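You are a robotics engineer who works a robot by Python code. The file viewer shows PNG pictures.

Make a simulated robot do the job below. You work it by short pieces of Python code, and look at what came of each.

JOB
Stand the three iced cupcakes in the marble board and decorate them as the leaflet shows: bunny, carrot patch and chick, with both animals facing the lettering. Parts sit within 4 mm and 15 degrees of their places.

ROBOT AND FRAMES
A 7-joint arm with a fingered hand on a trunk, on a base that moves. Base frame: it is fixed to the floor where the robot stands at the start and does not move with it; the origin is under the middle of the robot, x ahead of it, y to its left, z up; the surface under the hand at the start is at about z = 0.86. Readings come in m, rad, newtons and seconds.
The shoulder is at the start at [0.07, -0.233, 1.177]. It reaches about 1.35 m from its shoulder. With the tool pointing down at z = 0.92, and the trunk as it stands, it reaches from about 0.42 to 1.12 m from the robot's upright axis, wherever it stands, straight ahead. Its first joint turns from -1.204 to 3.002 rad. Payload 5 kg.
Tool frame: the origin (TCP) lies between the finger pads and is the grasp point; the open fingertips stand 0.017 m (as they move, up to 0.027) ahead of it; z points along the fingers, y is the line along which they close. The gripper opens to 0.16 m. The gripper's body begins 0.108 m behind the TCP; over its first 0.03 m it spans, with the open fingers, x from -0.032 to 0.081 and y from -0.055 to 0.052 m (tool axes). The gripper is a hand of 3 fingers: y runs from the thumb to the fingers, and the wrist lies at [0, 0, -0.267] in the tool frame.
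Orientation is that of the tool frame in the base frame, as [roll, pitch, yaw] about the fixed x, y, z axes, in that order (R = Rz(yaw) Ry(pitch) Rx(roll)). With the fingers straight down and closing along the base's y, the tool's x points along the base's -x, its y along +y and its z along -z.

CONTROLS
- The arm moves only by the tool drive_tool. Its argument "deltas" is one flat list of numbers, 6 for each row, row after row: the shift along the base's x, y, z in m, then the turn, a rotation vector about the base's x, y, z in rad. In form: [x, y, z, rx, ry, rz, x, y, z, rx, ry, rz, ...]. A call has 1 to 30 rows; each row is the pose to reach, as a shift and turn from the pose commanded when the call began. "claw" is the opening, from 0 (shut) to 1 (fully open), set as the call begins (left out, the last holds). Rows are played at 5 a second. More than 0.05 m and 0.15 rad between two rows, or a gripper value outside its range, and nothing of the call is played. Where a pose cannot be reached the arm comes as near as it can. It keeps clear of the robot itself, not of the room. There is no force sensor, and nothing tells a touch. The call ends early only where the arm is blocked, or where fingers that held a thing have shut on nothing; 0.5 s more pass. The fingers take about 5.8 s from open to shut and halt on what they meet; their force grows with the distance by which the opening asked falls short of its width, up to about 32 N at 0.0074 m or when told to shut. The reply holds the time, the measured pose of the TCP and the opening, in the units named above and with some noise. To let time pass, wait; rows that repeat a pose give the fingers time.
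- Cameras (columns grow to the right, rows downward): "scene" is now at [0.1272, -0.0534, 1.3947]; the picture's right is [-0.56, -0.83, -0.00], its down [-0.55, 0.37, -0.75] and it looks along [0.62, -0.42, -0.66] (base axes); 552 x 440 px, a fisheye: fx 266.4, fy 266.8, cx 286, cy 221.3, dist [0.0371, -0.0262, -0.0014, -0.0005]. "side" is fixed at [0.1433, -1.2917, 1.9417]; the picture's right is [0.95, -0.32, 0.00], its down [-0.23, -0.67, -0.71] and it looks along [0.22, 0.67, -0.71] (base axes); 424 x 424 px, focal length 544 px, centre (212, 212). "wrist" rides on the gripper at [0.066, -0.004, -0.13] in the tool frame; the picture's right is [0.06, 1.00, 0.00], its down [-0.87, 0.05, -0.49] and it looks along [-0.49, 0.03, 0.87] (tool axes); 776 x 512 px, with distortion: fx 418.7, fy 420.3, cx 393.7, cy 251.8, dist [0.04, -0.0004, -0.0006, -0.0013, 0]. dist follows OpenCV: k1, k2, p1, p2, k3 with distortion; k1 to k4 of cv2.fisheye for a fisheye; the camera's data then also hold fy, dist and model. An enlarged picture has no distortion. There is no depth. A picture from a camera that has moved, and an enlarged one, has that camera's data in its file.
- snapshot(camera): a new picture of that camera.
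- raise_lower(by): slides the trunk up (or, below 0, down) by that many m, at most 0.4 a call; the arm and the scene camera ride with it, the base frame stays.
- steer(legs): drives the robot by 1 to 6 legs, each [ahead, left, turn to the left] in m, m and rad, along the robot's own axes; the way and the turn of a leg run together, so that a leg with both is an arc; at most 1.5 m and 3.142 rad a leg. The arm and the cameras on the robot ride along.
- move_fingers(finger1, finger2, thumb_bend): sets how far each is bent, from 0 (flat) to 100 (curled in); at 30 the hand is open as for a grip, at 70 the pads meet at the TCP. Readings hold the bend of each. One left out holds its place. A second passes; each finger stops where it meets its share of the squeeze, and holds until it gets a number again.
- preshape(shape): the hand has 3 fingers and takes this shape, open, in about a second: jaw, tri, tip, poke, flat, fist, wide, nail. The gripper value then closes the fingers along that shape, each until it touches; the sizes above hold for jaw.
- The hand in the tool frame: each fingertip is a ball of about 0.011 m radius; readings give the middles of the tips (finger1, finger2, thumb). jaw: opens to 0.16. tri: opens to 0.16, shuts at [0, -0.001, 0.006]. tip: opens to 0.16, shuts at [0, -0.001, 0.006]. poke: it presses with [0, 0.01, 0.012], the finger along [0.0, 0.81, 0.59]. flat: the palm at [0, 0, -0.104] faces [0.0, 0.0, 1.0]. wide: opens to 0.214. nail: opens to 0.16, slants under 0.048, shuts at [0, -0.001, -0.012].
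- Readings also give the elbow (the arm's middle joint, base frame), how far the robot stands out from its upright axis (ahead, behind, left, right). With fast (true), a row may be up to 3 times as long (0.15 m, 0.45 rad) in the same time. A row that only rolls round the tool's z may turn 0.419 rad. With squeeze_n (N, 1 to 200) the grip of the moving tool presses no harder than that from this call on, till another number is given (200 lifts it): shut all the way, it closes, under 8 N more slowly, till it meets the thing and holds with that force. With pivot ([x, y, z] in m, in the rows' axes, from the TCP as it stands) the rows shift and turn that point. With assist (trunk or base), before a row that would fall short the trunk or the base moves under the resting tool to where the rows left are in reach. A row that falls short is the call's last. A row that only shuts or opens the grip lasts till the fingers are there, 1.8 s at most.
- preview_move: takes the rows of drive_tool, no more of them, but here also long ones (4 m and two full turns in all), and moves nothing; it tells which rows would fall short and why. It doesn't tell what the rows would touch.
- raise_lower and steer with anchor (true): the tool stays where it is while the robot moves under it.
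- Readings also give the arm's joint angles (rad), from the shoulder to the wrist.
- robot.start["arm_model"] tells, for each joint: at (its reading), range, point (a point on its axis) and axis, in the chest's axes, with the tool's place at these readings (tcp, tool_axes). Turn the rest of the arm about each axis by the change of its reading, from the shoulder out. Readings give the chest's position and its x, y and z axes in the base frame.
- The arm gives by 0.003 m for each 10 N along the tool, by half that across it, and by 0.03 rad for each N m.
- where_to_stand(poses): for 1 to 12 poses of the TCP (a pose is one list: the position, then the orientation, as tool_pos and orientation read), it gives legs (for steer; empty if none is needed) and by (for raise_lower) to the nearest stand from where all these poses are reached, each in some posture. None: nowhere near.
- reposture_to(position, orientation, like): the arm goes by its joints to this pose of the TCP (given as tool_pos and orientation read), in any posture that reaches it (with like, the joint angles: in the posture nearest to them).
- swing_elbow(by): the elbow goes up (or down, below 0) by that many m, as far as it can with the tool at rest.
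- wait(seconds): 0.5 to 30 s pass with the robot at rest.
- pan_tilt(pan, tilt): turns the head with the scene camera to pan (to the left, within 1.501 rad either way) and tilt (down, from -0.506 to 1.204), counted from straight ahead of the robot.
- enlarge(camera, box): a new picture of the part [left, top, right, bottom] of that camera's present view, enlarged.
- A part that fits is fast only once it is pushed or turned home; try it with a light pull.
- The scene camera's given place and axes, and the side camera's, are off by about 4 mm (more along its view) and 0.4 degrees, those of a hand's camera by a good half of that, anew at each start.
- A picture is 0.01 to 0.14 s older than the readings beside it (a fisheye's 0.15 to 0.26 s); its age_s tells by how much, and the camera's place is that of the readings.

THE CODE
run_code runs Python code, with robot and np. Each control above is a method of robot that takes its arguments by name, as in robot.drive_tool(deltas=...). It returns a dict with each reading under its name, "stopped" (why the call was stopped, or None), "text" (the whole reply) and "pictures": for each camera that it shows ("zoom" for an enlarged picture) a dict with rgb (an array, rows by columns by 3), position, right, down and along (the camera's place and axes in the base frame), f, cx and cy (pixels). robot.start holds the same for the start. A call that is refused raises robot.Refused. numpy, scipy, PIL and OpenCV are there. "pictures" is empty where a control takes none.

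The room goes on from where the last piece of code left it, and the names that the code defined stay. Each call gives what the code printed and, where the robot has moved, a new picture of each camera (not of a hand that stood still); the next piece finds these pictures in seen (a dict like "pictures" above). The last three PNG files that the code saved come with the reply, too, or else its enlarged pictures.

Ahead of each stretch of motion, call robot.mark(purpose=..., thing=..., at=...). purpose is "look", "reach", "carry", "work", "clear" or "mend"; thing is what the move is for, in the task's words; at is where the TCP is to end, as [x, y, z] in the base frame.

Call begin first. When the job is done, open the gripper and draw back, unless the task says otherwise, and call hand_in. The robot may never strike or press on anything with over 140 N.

Request:
begin()

```text
The code runs in /workdir/runs/start0.
t: 0.0
tool_pos: [0.8977, -0.3433, 1.1754]
orientation: [3.139, -0.001, -3.141]
grip_width: 0.1601
shape: jaw
bend: [30.0, 30.0, 30.0]
fingertips: [[0.0148, 0.0899, 0.007], [-0.0155, 0.0907, 0.0072], [-0.0003, -0.0917, 0.0051]]
joint angles: [2.34, 0.428, -2.384, 1.206, -1.461, 0.78, 0.531]
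elbow: [0.4652, -0.4412, 1.5182]
trunk travel left (down, up): [-0.567, 0.373]
robot x, y, heading: [0.0019, 0.0017, -0.003]
stands out: [0.958, 0.28, 0.28, 0.549]
chest position: [0.0054, -0.0043, 1.1772]
chest axes: [[1.0, 0.0, -0.0049], [0.0, 1.0, 0.0037], [0.0049, -0.0037, 1.0]]
head pan, tilt: [-0.6, 0.716]
at 0 s; pictures: scene, wrist, side
```

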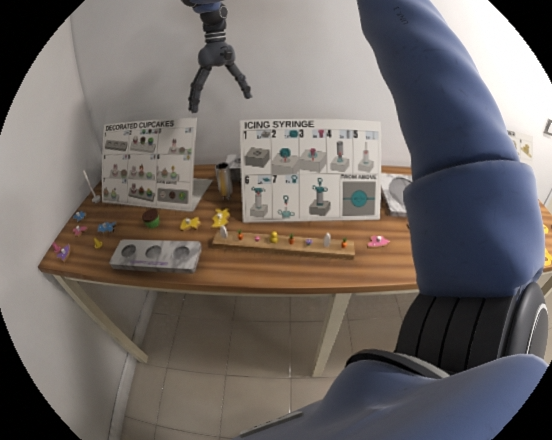

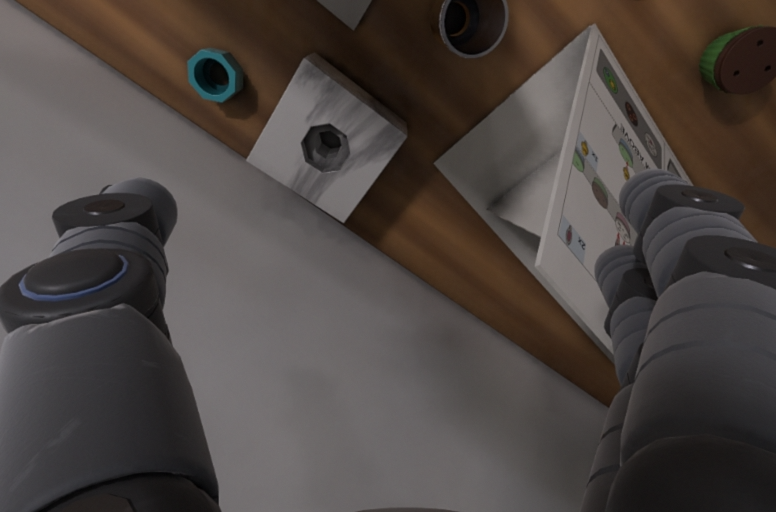

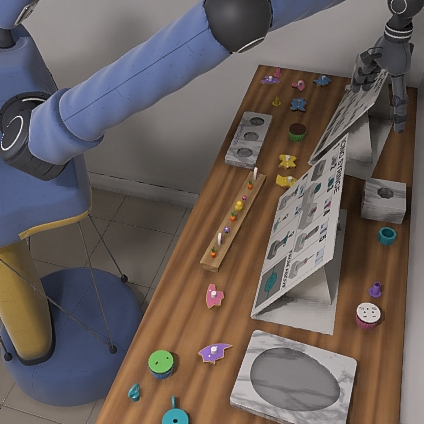

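```python
from PIL import Image
import json
print(robot.start.keys())
print(robot.start['arm_model'])
def sv(p,name):
    Image.fromarray(p['rgb']).save(name)
r=robot.enlarge(camera='scene',box=[95,110,205,220]); z1=r['pictures']['zoom']; print({k:v for k,v in z1.items() if k!='rgb'}, z1['rgb'].shape)
r=robot.enlarge(camera='scene',box=[205,205,365,275]); z2=r['pictures']['zoom']
r=robot.enlarge(camera='scene',box=[100,195,210,285]); z3=r['pictures']['zoom']
print(r['text'])
```

```text
dict_keys(['stopped', 'text', 't', 'tool_pos', 'orientation', 'grip_width', 'shape', 'bend', 'fingertips', 'joint angles', 'elbow', 'trunk travel left (down, up)', 'robot x, y, heading', 'stands out', 'chest position', 'chest axes', 'head pan, tilt', 'pictures', 'arm_model'])
{'at': [2.34014, 0.42726, -2.38325, 1.20567, -1.46102, 0.78069, 0.53093], 'range': [[-1.15192, 2.96706], [-0.40143, 2.56563], [-2.56563, 2.56563], [0.03491, 2.51327], [-1.46608, 1.46608], [-2.00713, 2.00713], [-3.00197, 3.00197]], 'point': [[0.0642, -0.1409, 0.0014], [0.0642, -0.2288, 0.0017], [0.1738, -0.2982, 0.1092], [0.4564, -0.4367, 0.3478], [0.8502, -0.2745, 0.3436], [0.8843, -0.3322, 0.2773], [0.8848, -0.3325, 0.2223]], 'axis': [[0.0, -1.0, 0.0037], [0.6992, -0.0027, -0.7149], [0.6506, -0.4121, 0.6379], [-0.2657, 0.6634, 0.6995], [0.3537, -0.6079, 0.7109], [0.8623, 0.5063, 0.004], [0.0085, -0.0066, -0.9999]], 'slides': [False, False, False, False, False, False, False], 'tcp': [0.8866, -0.3339, 0.0106], 'tool_axes': [[-1.0, 0.0, -0.0085], [0.0001, 1.0, -0.0066], [0.0085, -0.0066, -0.9999]]}
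{'position': array([ 0.1272, -0.0534,  1.3947]), 'right': array([-5.647e-01, -8.253e-01, -3.000e-04]), 'down': array([-0.545 ,  0.3732, -0.7508]), 'along': array([ 0.6197, -0.4238, -0.6606]), 'f': 902.0, 'cx': 833.7, 'cy': 520.7, 'age_s': 0.242} (552, 552, 3)
3.75 times; it has an f, cx and cy of its own
at 0 s; pictures: 002_zoom.png, 003_zoom.png, 004_zoom.png
```

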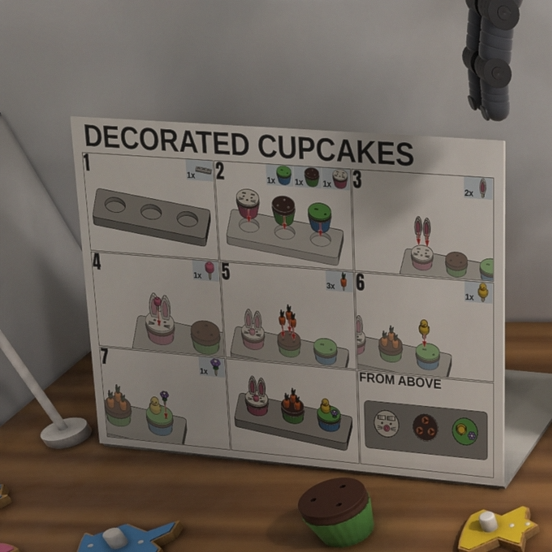

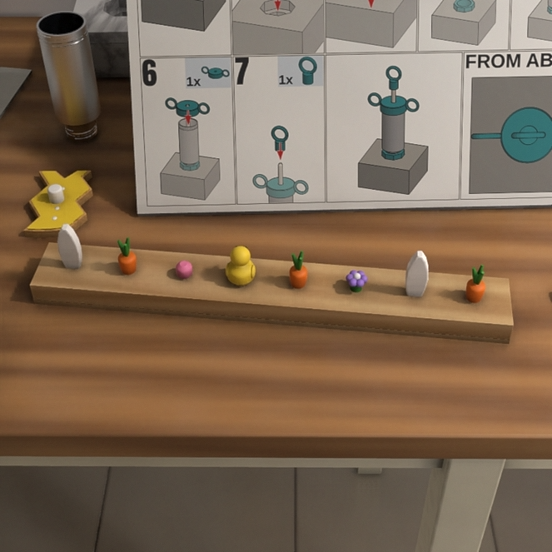

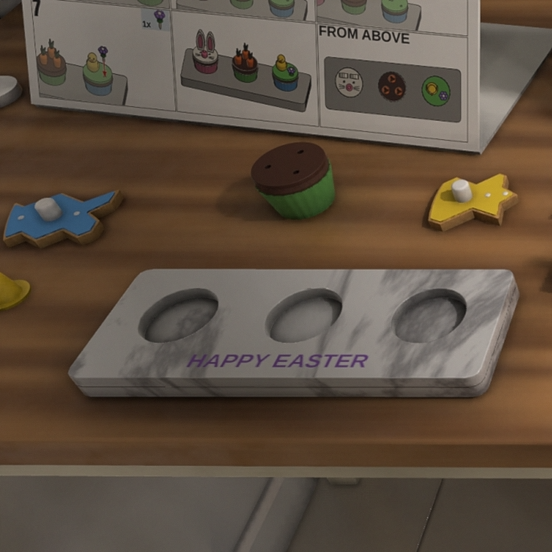

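```python
def Z(cam,box,name=None,scale=None):
    r=robot.enlarge(camera=cam,box=[float(b) for b in box]); z=r['pictures']['zoom']
    if name:
        im=Image.fromarray(z['rgb'])
        if scale: im=im.resize((int(im.width*scale),int(im.height*scale)),Image.LANCZOS)
        im.save(name)
    return z
za=Z('scene',[152,175,197,215],'a.png',2)
zb=Z('scene',[120,172,162,212],'b.png',2)
zc=Z('scene',[124,122,164,160],'c.png',2)
```

```text
at 0 s; pictures: a.png, b.png, c.png
```

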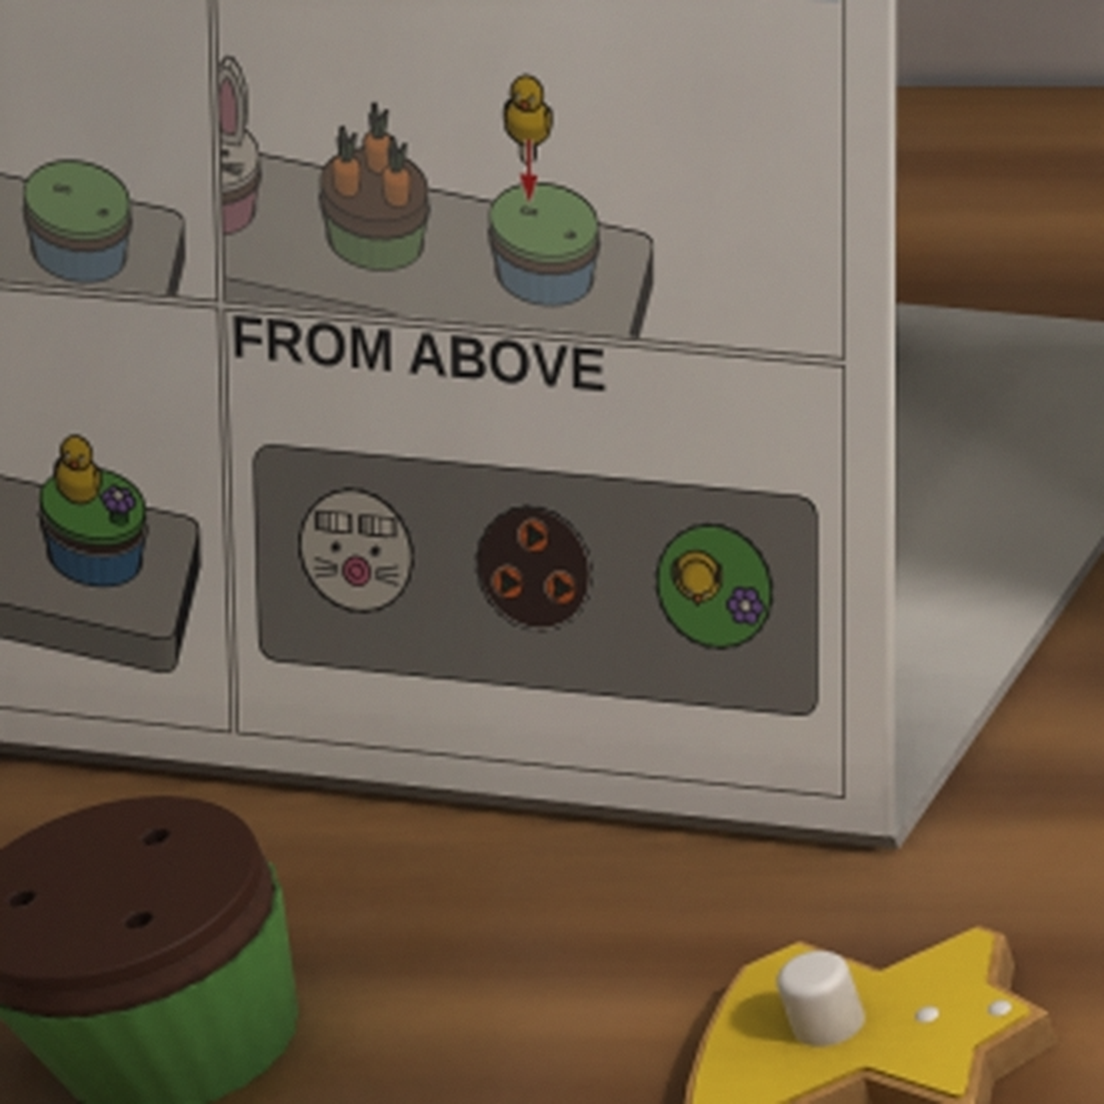

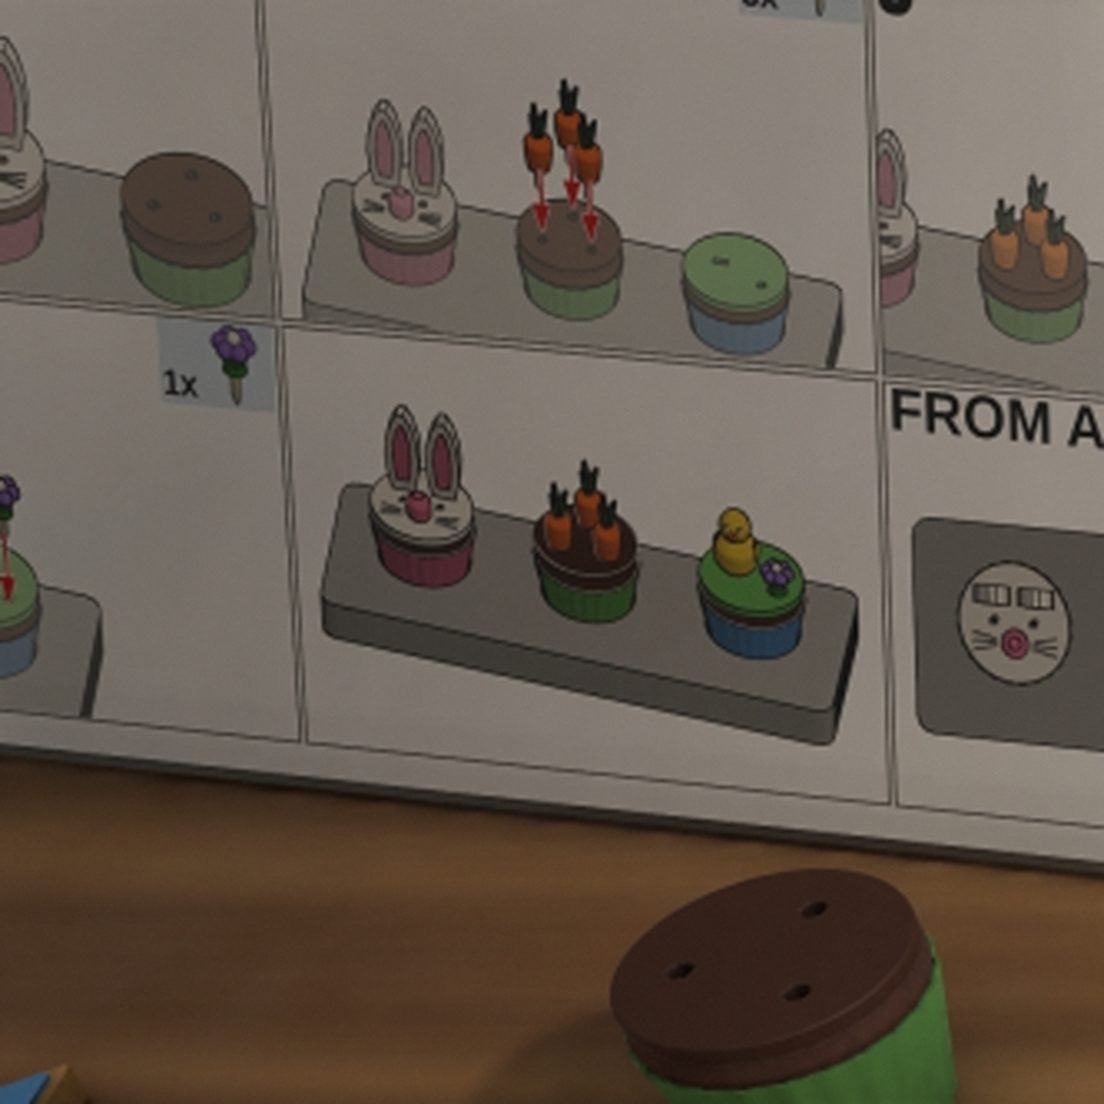

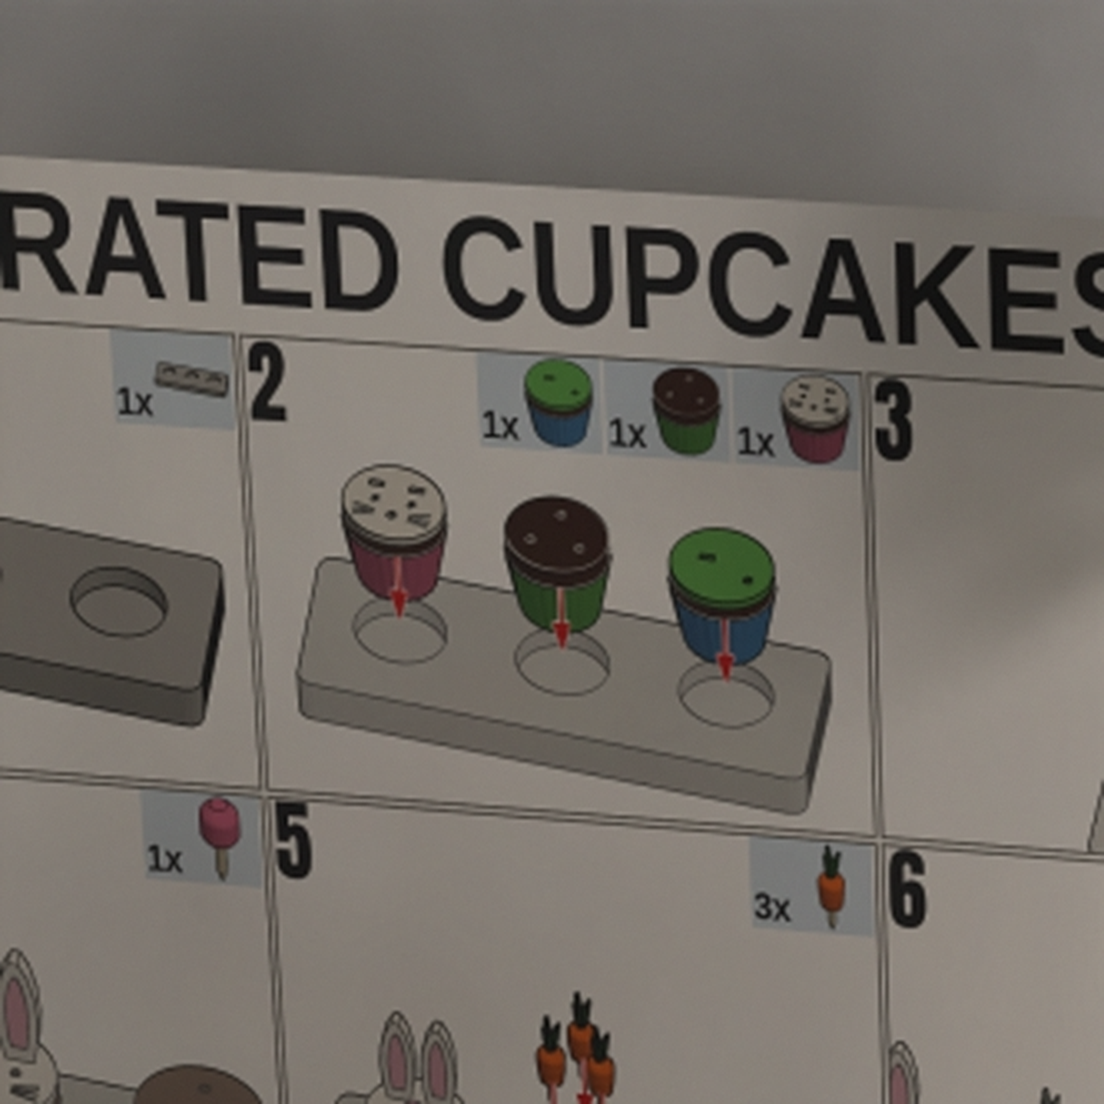

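```python
za=Z('scene',[158,124,198,170],'a.png',2)
zb=Z('scene',[100,150,140,200],'b.png',2)
zc=Z('side',[0,0,424,424],'c.png',2.5)
print(zc['rgb'].shape)
```

```text
(424, 424, 3)
at 0 s; pictures: a.png, b.png, c.png
```

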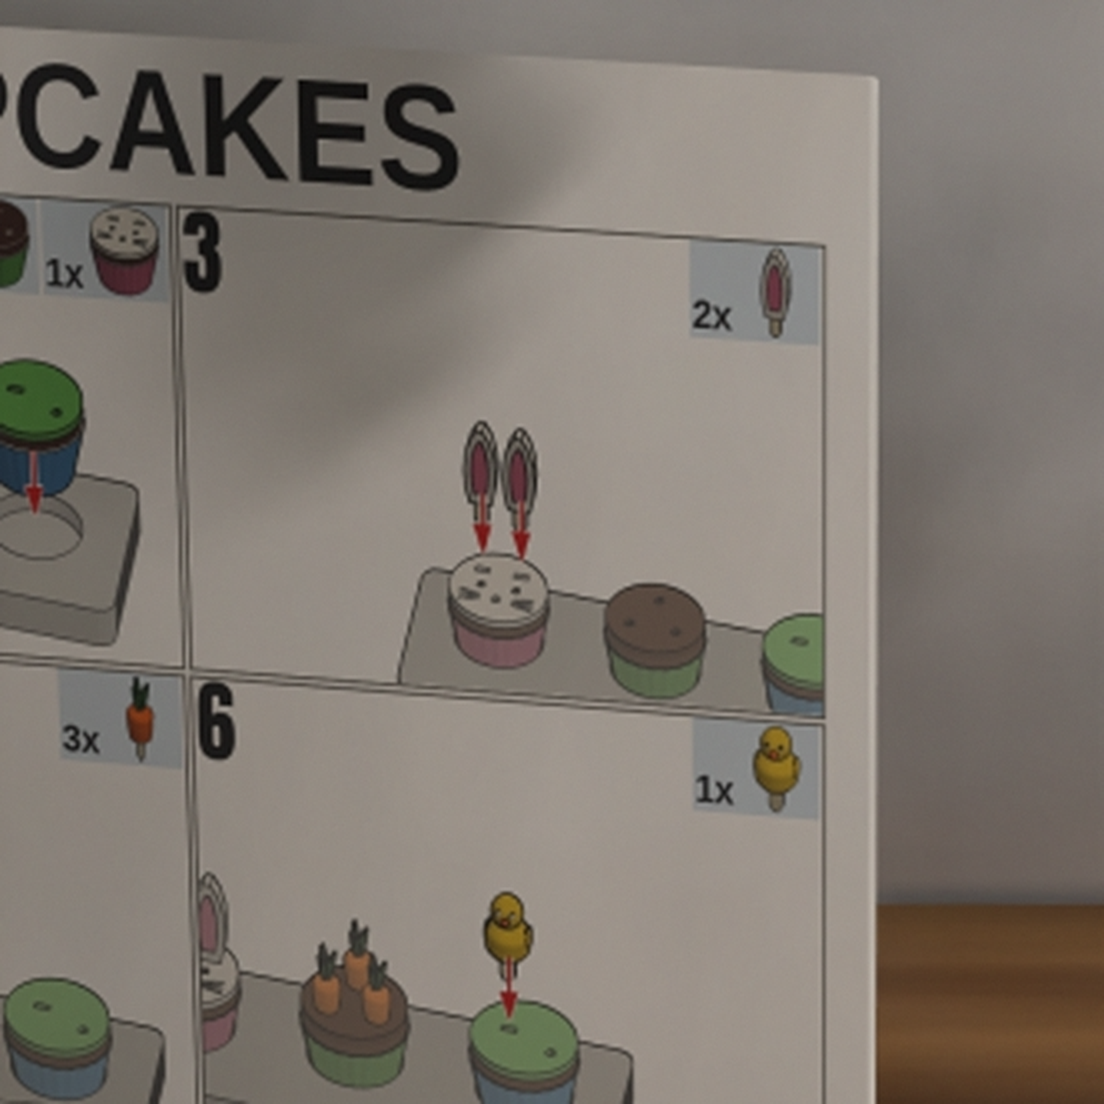

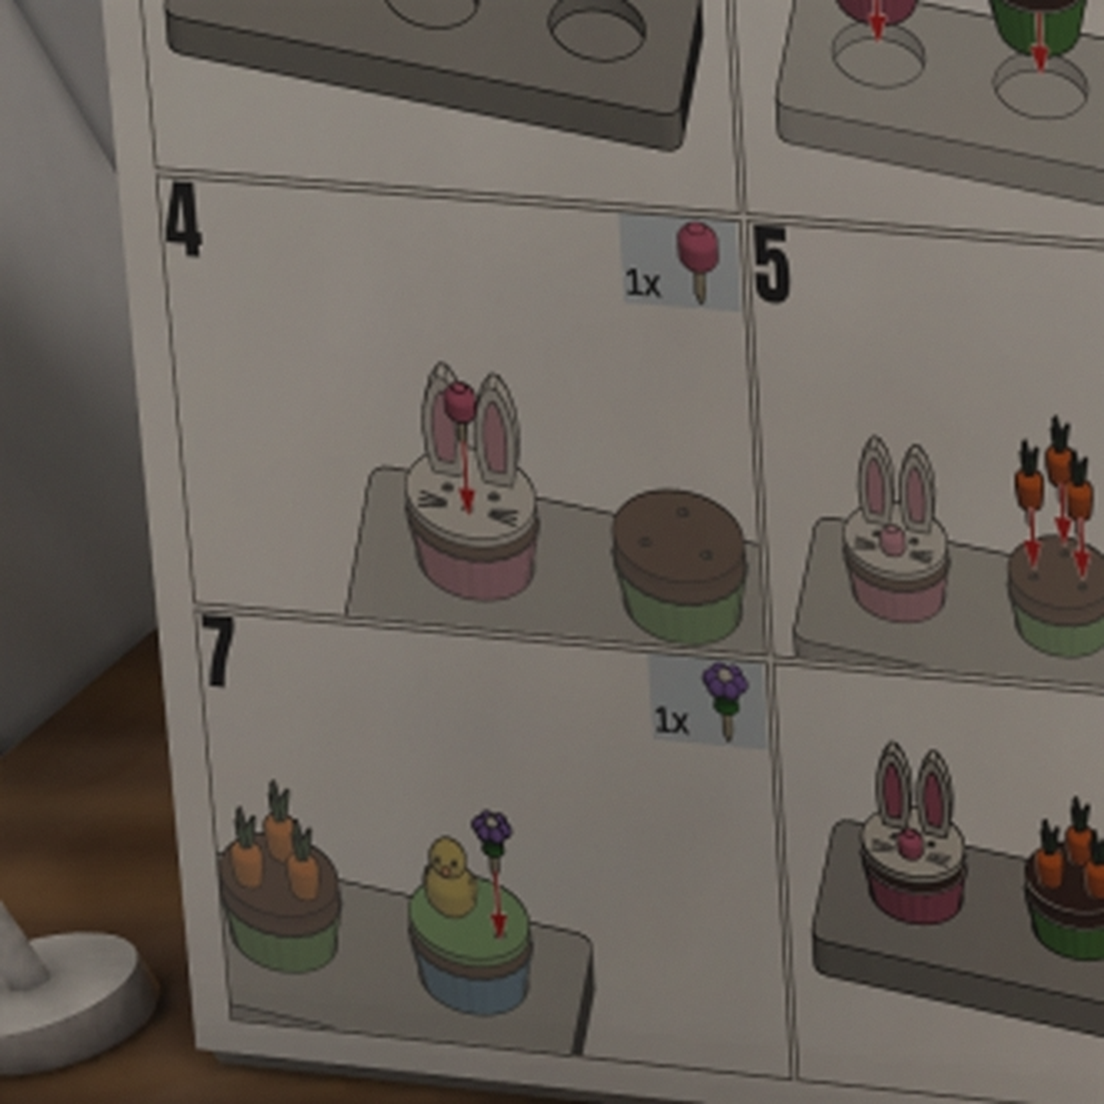

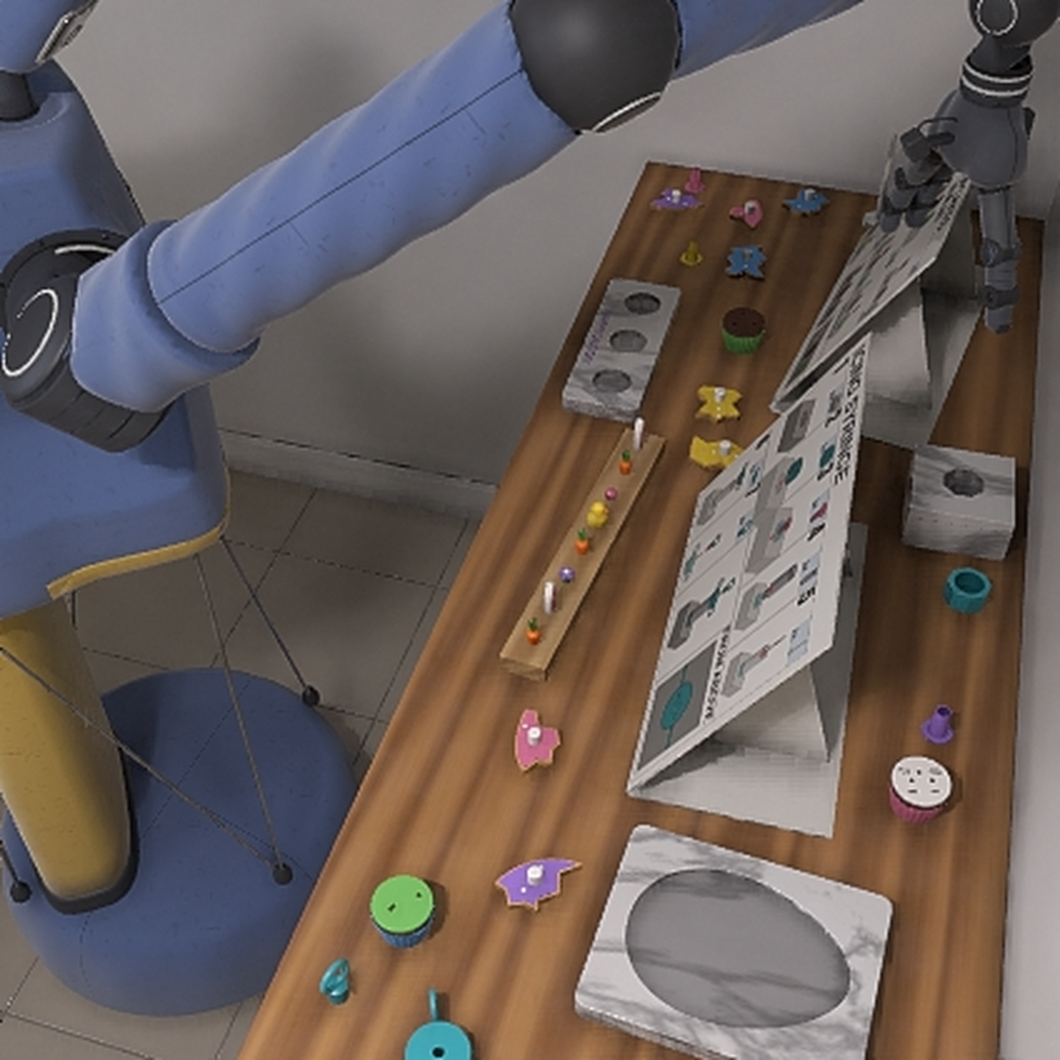

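```python
s_b=Z('side',[335,280,405,350],'a.png',2.5)
s_g=Z('side',[126,328,196,398],'b.png',2.5)
s_r=Z('side',[180,160,292,272],'c.png',2.5)
print({k:v for k,v in s_b.items() if k!='rgb'})
print({k:v for k,v in robot.start['pictures']['wrist'].items() if k!='rgb'})
print({k:v for k,v in robot.start['pictures']['scene'].items() if k!='rgb'})
```

```text
{'position': array([ 0.1433, -1.2917,  1.9417]), 'right': array([ 0.9479, -0.3186,  0.    ]), 'down': array([-0.2256, -0.6713, -0.706 ]), 'along': array([ 0.2249,  0.6692, -0.7082]), 'f': 3294.1, 'cx': -745.0, 'cy': -411.9, 'age_s': 0.087}
{'position': array([ 0.8324, -0.3474,  1.3054]), 'right': array([-6.34e-02,  9.98e-01, -7.00e-04]), 'down': array([0.8692, 0.0557, 0.4913]), 'along': array([ 0.4904,  0.0305, -0.871 ]), 'f': 418.7, 'cx': 393.7, 'cy': 251.8, 'fy': 420.3, 'dist': array([ 0.04  , -0.0004, -0.0006, -0.0013,  0.    ]), 'model': 'radial', 'age_s': 0.037}
{'position': array([ 0.1272, -0.0534,  1.3947]), 'right': array([-5.647e-01, -8.253e-01, -3.000e-04]), 'down': array([-0.545 ,  0.3732, -0.7508]), 'along': array([ 0.6197, -0.4238, -0.6606]), 'f': 266.4, 'cx': 286.0, 'cy': 221.3, 'fy': 266.8, 'dist': array([ 0.0371, -0.0262, -0.0014, -0.0005]), 'model': 'fisheye', 'age_s': 0.242}
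at 0 s; pictures: a.png, b.png, c.png
```

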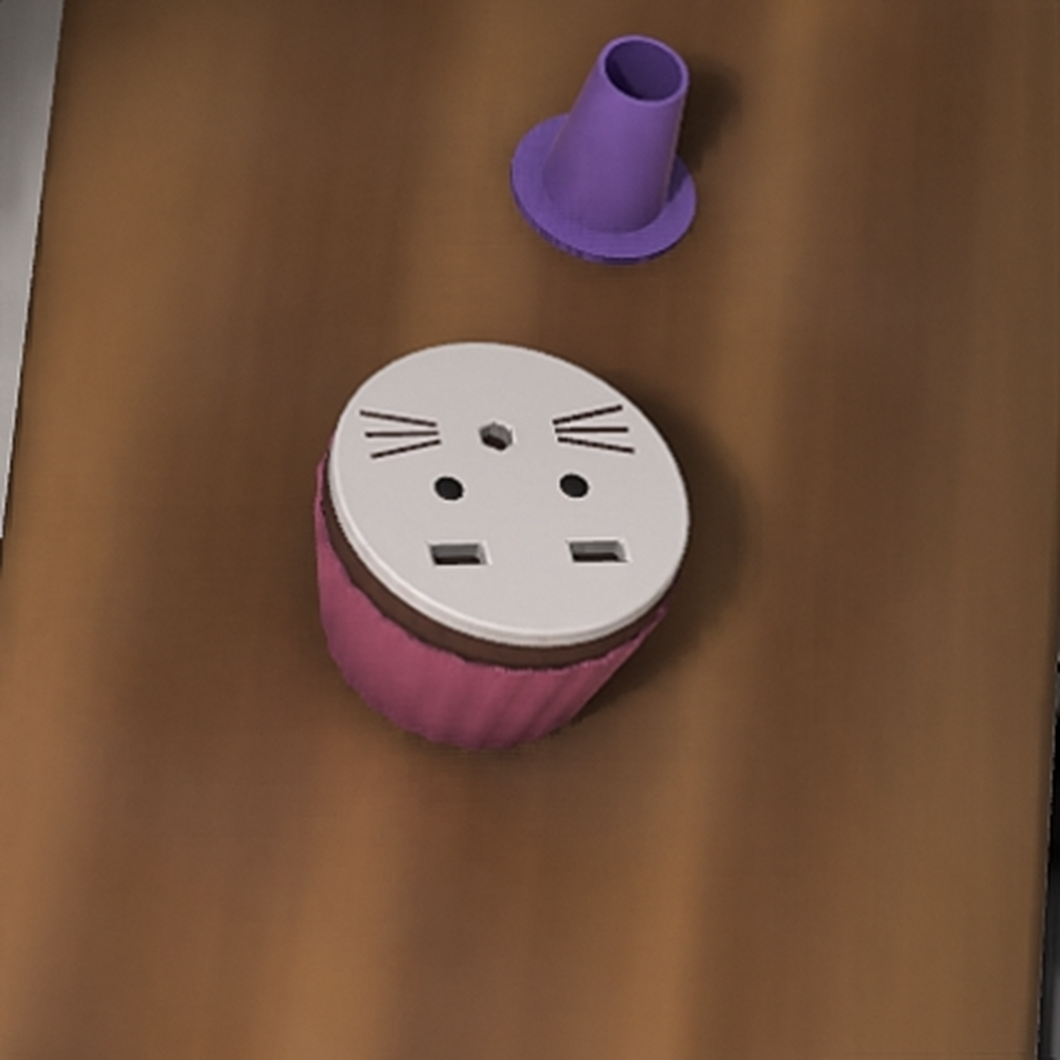

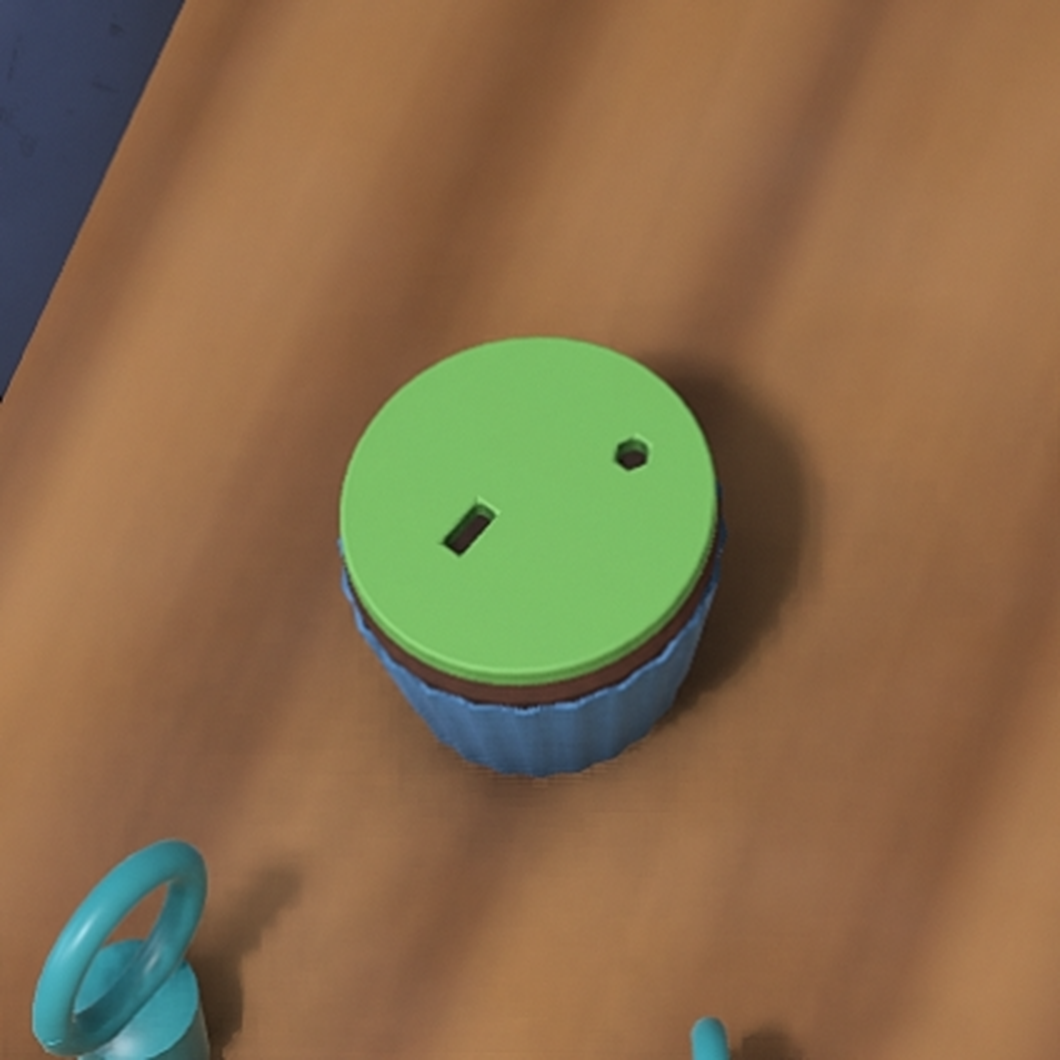

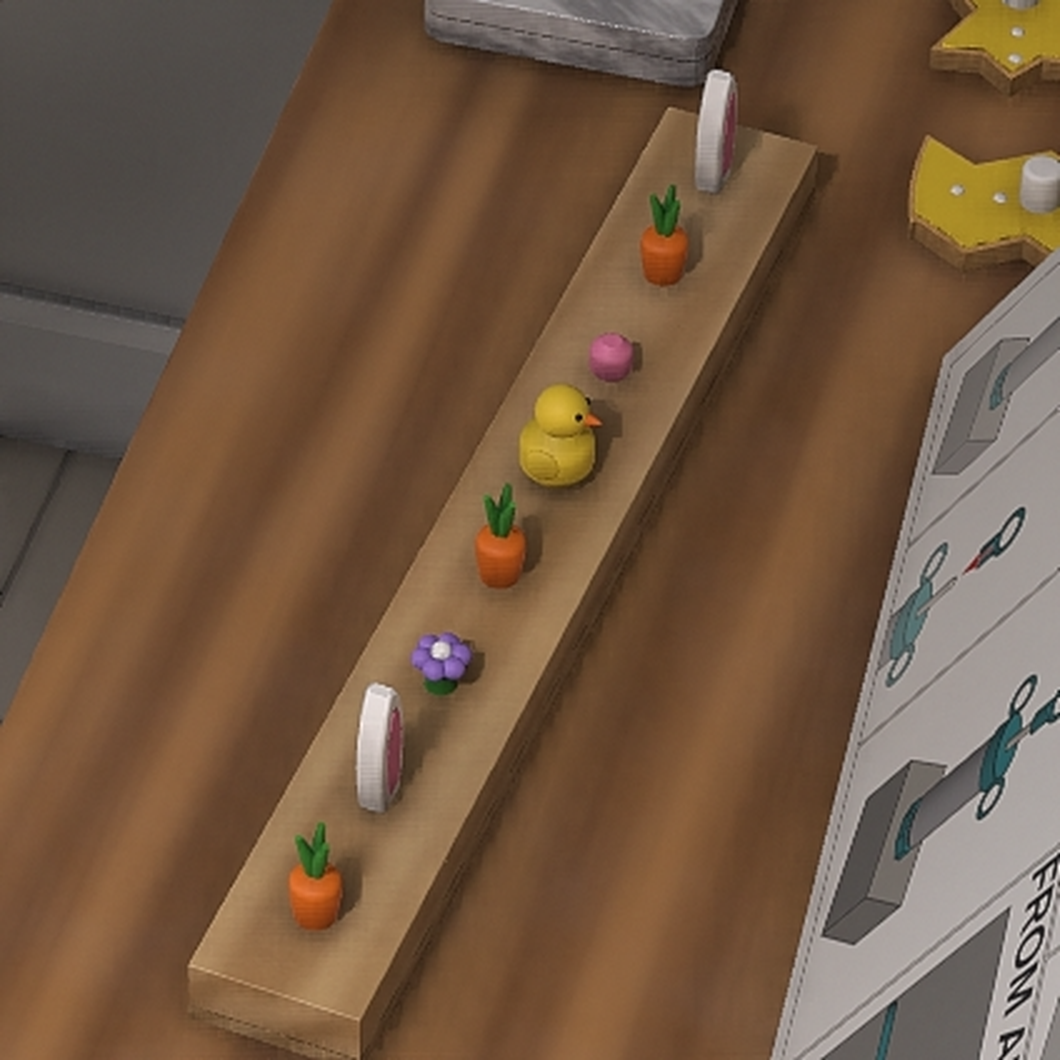

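```python
import cv2
from scipy.spatial.transform import Rotation as Rot
from scipy.optimize import least_squares
np.set_printoptions(precision=4,suppress=True,linewidth=160)
def Rcam(p):
    M=np.array([p['right'],p['down'],p['along']]).T
    U,S,Vt=np.linalg.svd(M); return U@Vt
def ray(p,u,v):
    if 'dist' in p:
        K=np.array([[p['f'],0,p['cx']],[0,p['fy'],p['cy']],[0,0,1]])
        pt=np.array([[[u,v]]],float)
        if p['model']=='fisheye': n=cv2.fisheye.undistortPoints(pt,K,np.array(p['dist']))[0,0]
        else: n=cv2.undistortPoints(pt,K,np.array(p['dist']))[0,0]
    else: n=[(u-p['cx'])/p['f'],(v-p['cy'])/p['f']]
    d=Rcam(p)@np.array([n[0],n[1],1.0]); return np.array(p['position']),d/np.linalg.norm(d)
def onz(p,u,v,z):
    o,d=ray(p,u,v); return o+d*(z-o[2])/d[2]
def proj(p,X):
    X=np.atleast_2d(X).astype(float); c=(X-p['position'])@Rcam(p)
    if 'dist' in p:
        K=np.array([[p['f'],0,p['cx']],[0,p['fy'],p['cy']],[0,0,1]])
        if p['model']=='fisheye': uv=cv2.fisheye.projectPoints(c[None],np.zeros(3),np.zeros(3),K,np.array(p['dist']))[0].reshape(-1,2)
        else: uv=cv2.projectPoints(c,np.zeros(3),np.zeros(3),K,np.array(p['dist']))[0].reshape(-1,2)
        return uv
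    return np.c_[c[:,0]/c[:,2]*p['f']+p['cx'],c[:,1]/c[:,2]*p['f']+p['cy']]
def tri(*rs):
    A=np.zeros((3,3));b=np.zeros(3)
    for o,d in rs:
        M=np.eye(3)-np.outer(d,d);A+=M;b+=M@o
    X=np.linalg.solve(A,b)
    return X,[np.linalg.norm(np.cross(X-o,d)) for o,d in rs]
def un(u,s): return (u+0.5)/s-0.5
s_bd=Z('side',[220,100,315,175],'a.png',2.5)
c_bd=Z('scene',[104,200,204,280],'b.png',2)
c_r=Z('scene',[208,215,360,265],'c.png',2)
print(s_bd['rgb'].shape,c_bd['rgb'].shape,c_r['rgb'].shape)
```

```text
(424, 424, 3) (552, 552, 3) (552, 552, 3)
at 0 s; pictures: a.png, b.png, c.png
```

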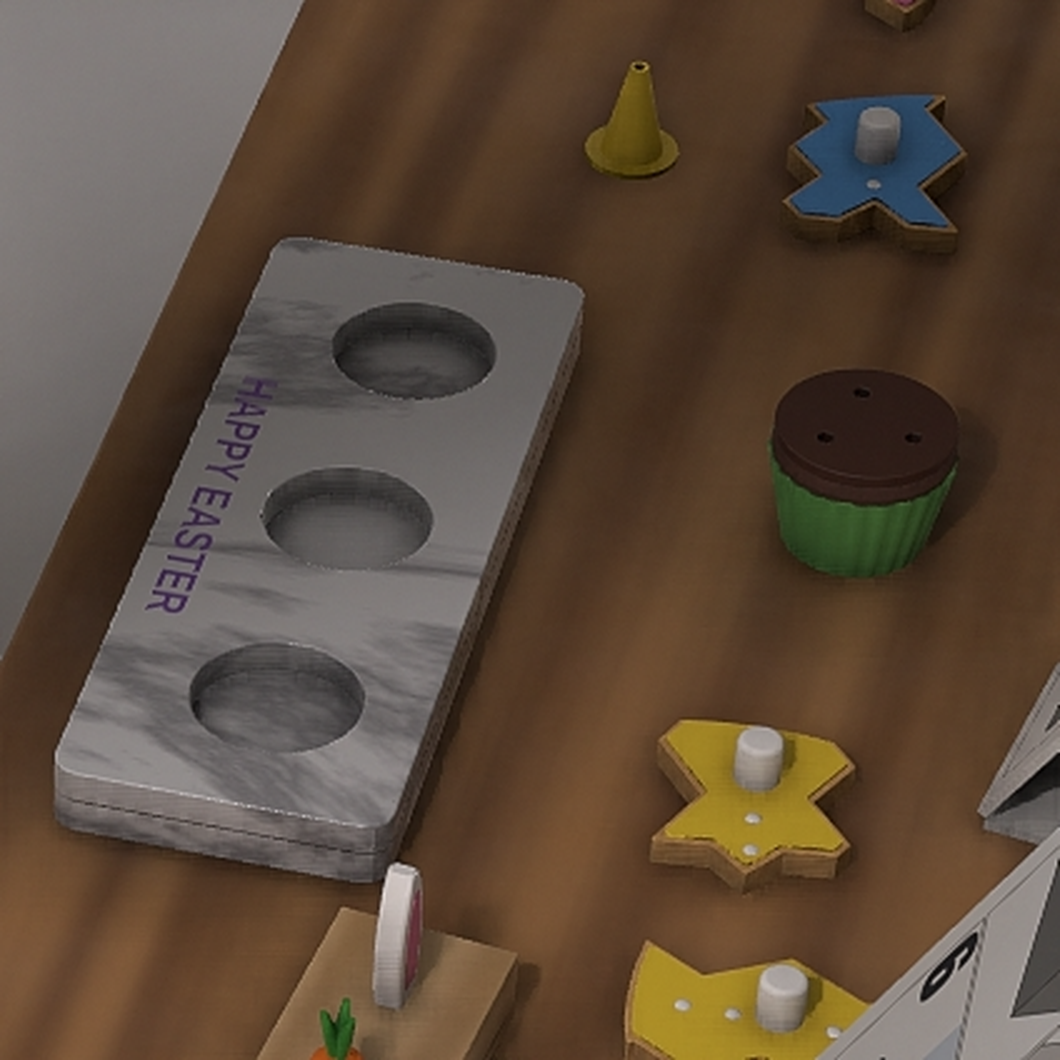

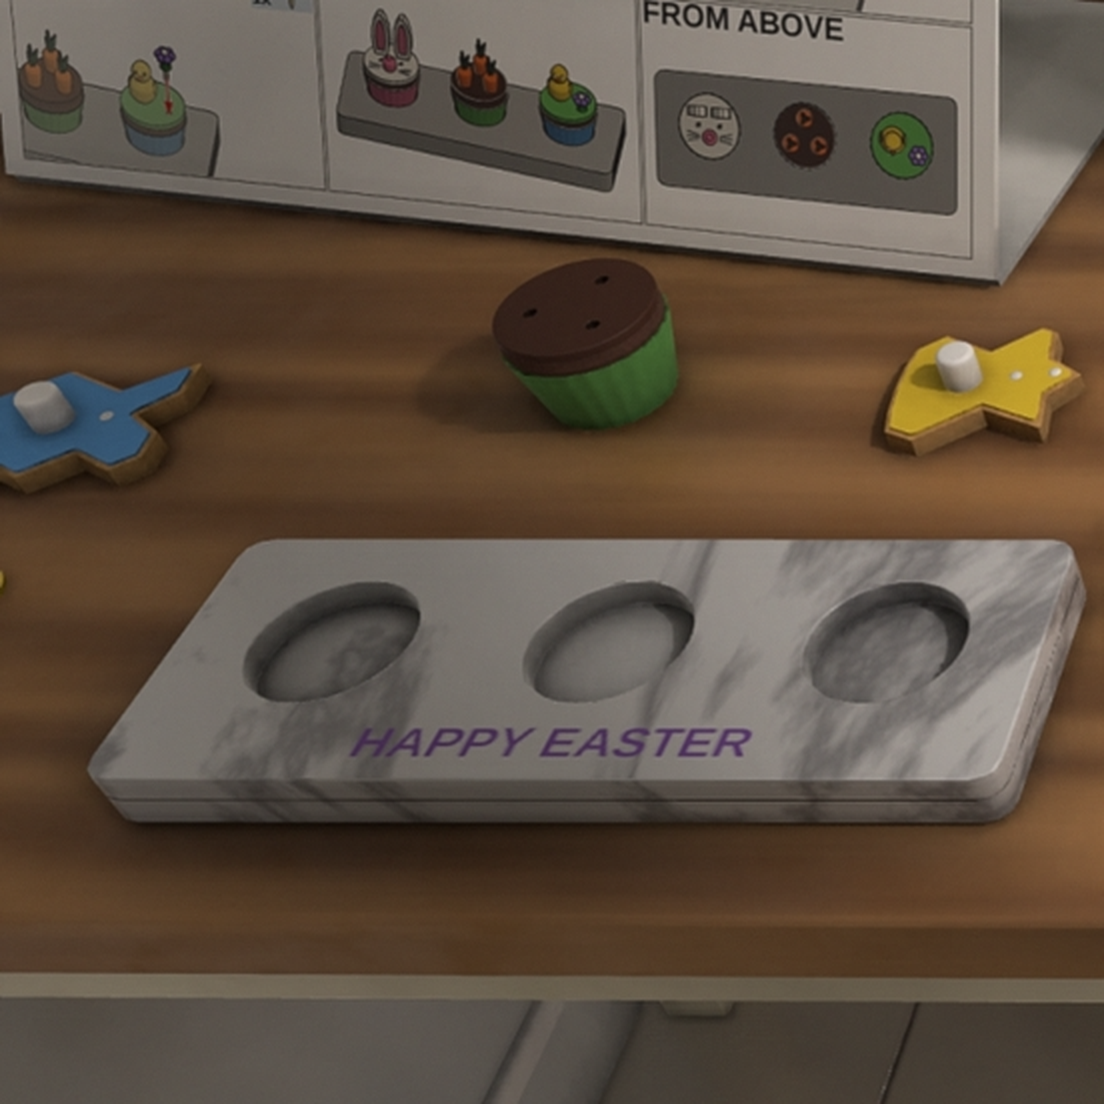

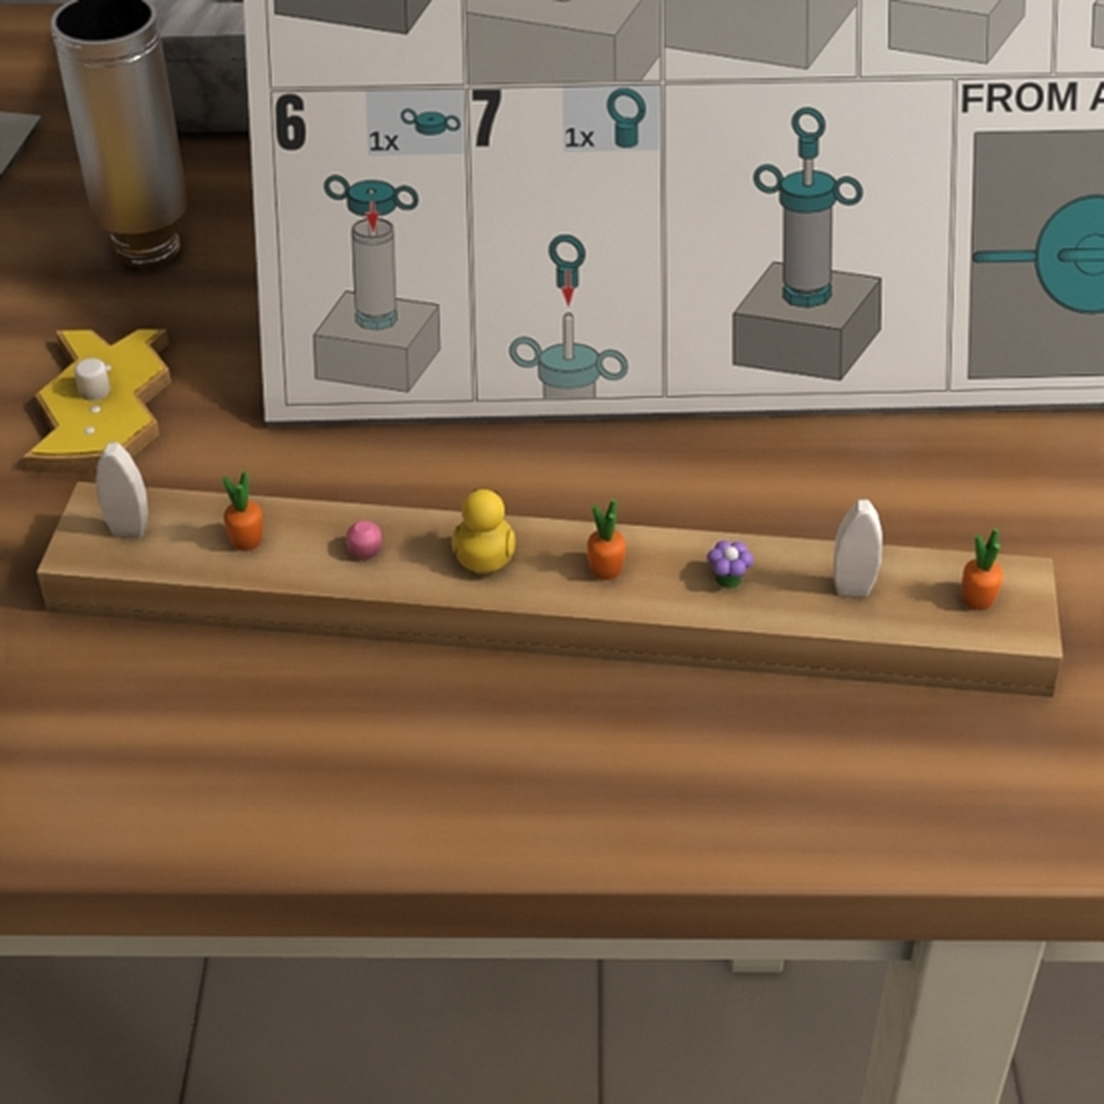

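```python
def R_(p,u,v,s): return ray(p,un(u,s),un(v,s))
def OZ(p,u,v,s,z): return onz(p,un(u,s),un(v,s),z)
pairs={
'pockL':((s_bd,414,351,2.5),(c_bd,332,642,2)),
'pockM':((s_bd,347,519,2.5),(c_bd,609,642,2)),
'pockR':((s_bd,277,698,2.5),(c_bd,886,642,2)),
'h1':((s_bd,862,393,2.5),(c_bd,530,313,2)),
'h2':((s_bd,825,437,2.5),(c_bd,593,325,2)),
'h3':((s_bd,913,438,2.5),(c_bd,602,280,2)),
'dot1':((s_bd,752,819,2.5),(c_bd,1017,376,2)),
'dot2':((s_bd,750,850,2.5),(c_bd,1056,372,2)),
'dot3':((s_bd,682,1005,2.5),(c_r,90,430,2)),
'stripNL':((s_r,669,107,2.5),(c_r,38,572,2)),
'stripFL':((s_r,817,147,2.5),(c_r,78,483,2)),
'stripNR':((s_r,189,966,2.5),(c_r,1062,657,2)),
'stripFR':((s_r,361,1019,2.5),(c_r,1053,559,2)),
'stripNRb':((s_r,190,1008,2.5),(c_r,1054,695,2)),
'ear1top':((s_r,721,75,2.5),(c_r,112,446,2)),
'ear2top':((s_r,380,689,2.5),(c_r,865,503,2)),
'nose':((s_r,611,357,2.5),(c_r,364,540,2)),
'chickhead':((s_r,563,411,2.5),(c_r,483,510,2)),
'flower':((s_r,441,650,2.5),(c_r,731,553,2)),
'car1':((s_r,664,250,2.5),(c_r,243,523,2)),
'car2':((s_r,500,551,2.5),(c_r,606,552,2)),
'car3':((s_r,315,892,2.5),(c_r,982,582,2)),
}
P0={}
for k,(a,b) in pairs.items():
    X,e=tri(R_(*a),R_(*b));P0[k]=X;print(k,X,np.round(e[0]*2000,1))
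d=P0['pockR']-P0['pockL'];print(np.degrees(np.arctan2(d[1],d[0])),np.linalg.norm(d))
d=P0['stripNR']-P0['stripNL'];print(np.degrees(np.arctan2(d[1],d[0])),np.linalg.norm(d))
zt=P0['h1'][2]
for nm,p,pts in [('bunny',s_b,[(496,436),(459,553),(599,550),(510,490)]),('green',s_g,[(469,527),(632,452),(529,505)])]:
    print(nm,[OZ(p,u,v,2.5,zt) for u,v in pts])
print('nozzle',OZ(s_b,603,185,2.5,0.862))
```

```text
pockL [0.7561 0.0637 0.882 ] 2.0
pockM [ 0.7073 -0.0065  0.8826] 2.1
pockR [ 0.659  -0.0765  0.8829] 2.1
h1 [ 0.8601 -0.0205  0.9014] 2.9
h2 [ 0.8408 -0.037   0.9017] 2.6
h3 [ 0.8646 -0.0452  0.9017] 3.0
dot1 [ 0.7689 -0.154   0.8721] 2.8
dot2 [ 0.7629 -0.1661  0.8723] 2.8
dot3 [ 0.7199 -0.2186  0.8728] 3.3
stripNL [ 0.6433 -0.1661  0.8845] 2.5
stripFL [ 0.6802 -0.1982  0.8845] 2.8
stripNR [ 0.3945 -0.452   0.8862] 2.5
stripFR [ 0.4313 -0.4843  0.8869] 1.7
stripNRb [ 0.3941 -0.4513  0.8672] 0.9
ear1top [ 0.6431 -0.204   0.9288] 3.3
ear2top [ 0.4618 -0.412   0.9307] 3.2
nose [ 0.5827 -0.2729  0.891 ] 2.7
chickhead [ 0.5535 -0.3084  0.9106] 2.9
flower [ 0.492  -0.3771  0.9003] 2.8
car1 [ 0.613  -0.2379  0.8949] 2.7
car2 [ 0.5223 -0.3421  0.8956] 2.6
car3 [ 0.4316 -0.4464  0.8963] 2.4
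-124.7079649464525 0.17063822271417065
-131.0235835418388 0.37903103736647004
bunny [array([ 0.7124, -0.7195,  0.9014]), array([ 0.6965, -0.7363,  0.9014]), array([ 0.7166, -0.7425,  0.9014]), array([ 0.7095, -0.7288,  0.9014])]
green [array([ 0.2197, -0.6985,  0.9014]), array([ 0.2444, -0.6945,  0.9014]), array([ 0.2285, -0.6979,  0.9014])]
nozzle [ 0.7752 -0.6604  0.862 ]
at 0 s; pictures: none, as the robot has not moved
```

```python
h1=Z('scene',[180,45,260,120],'a.png',2)
h2=Z('side',[340,50,424,140],'b.png',2.5)
h3=Z('scene',[183,85,213,115],'c.png',2)
```

```text
at 0 s; pictures: a.png, b.png, c.png
```

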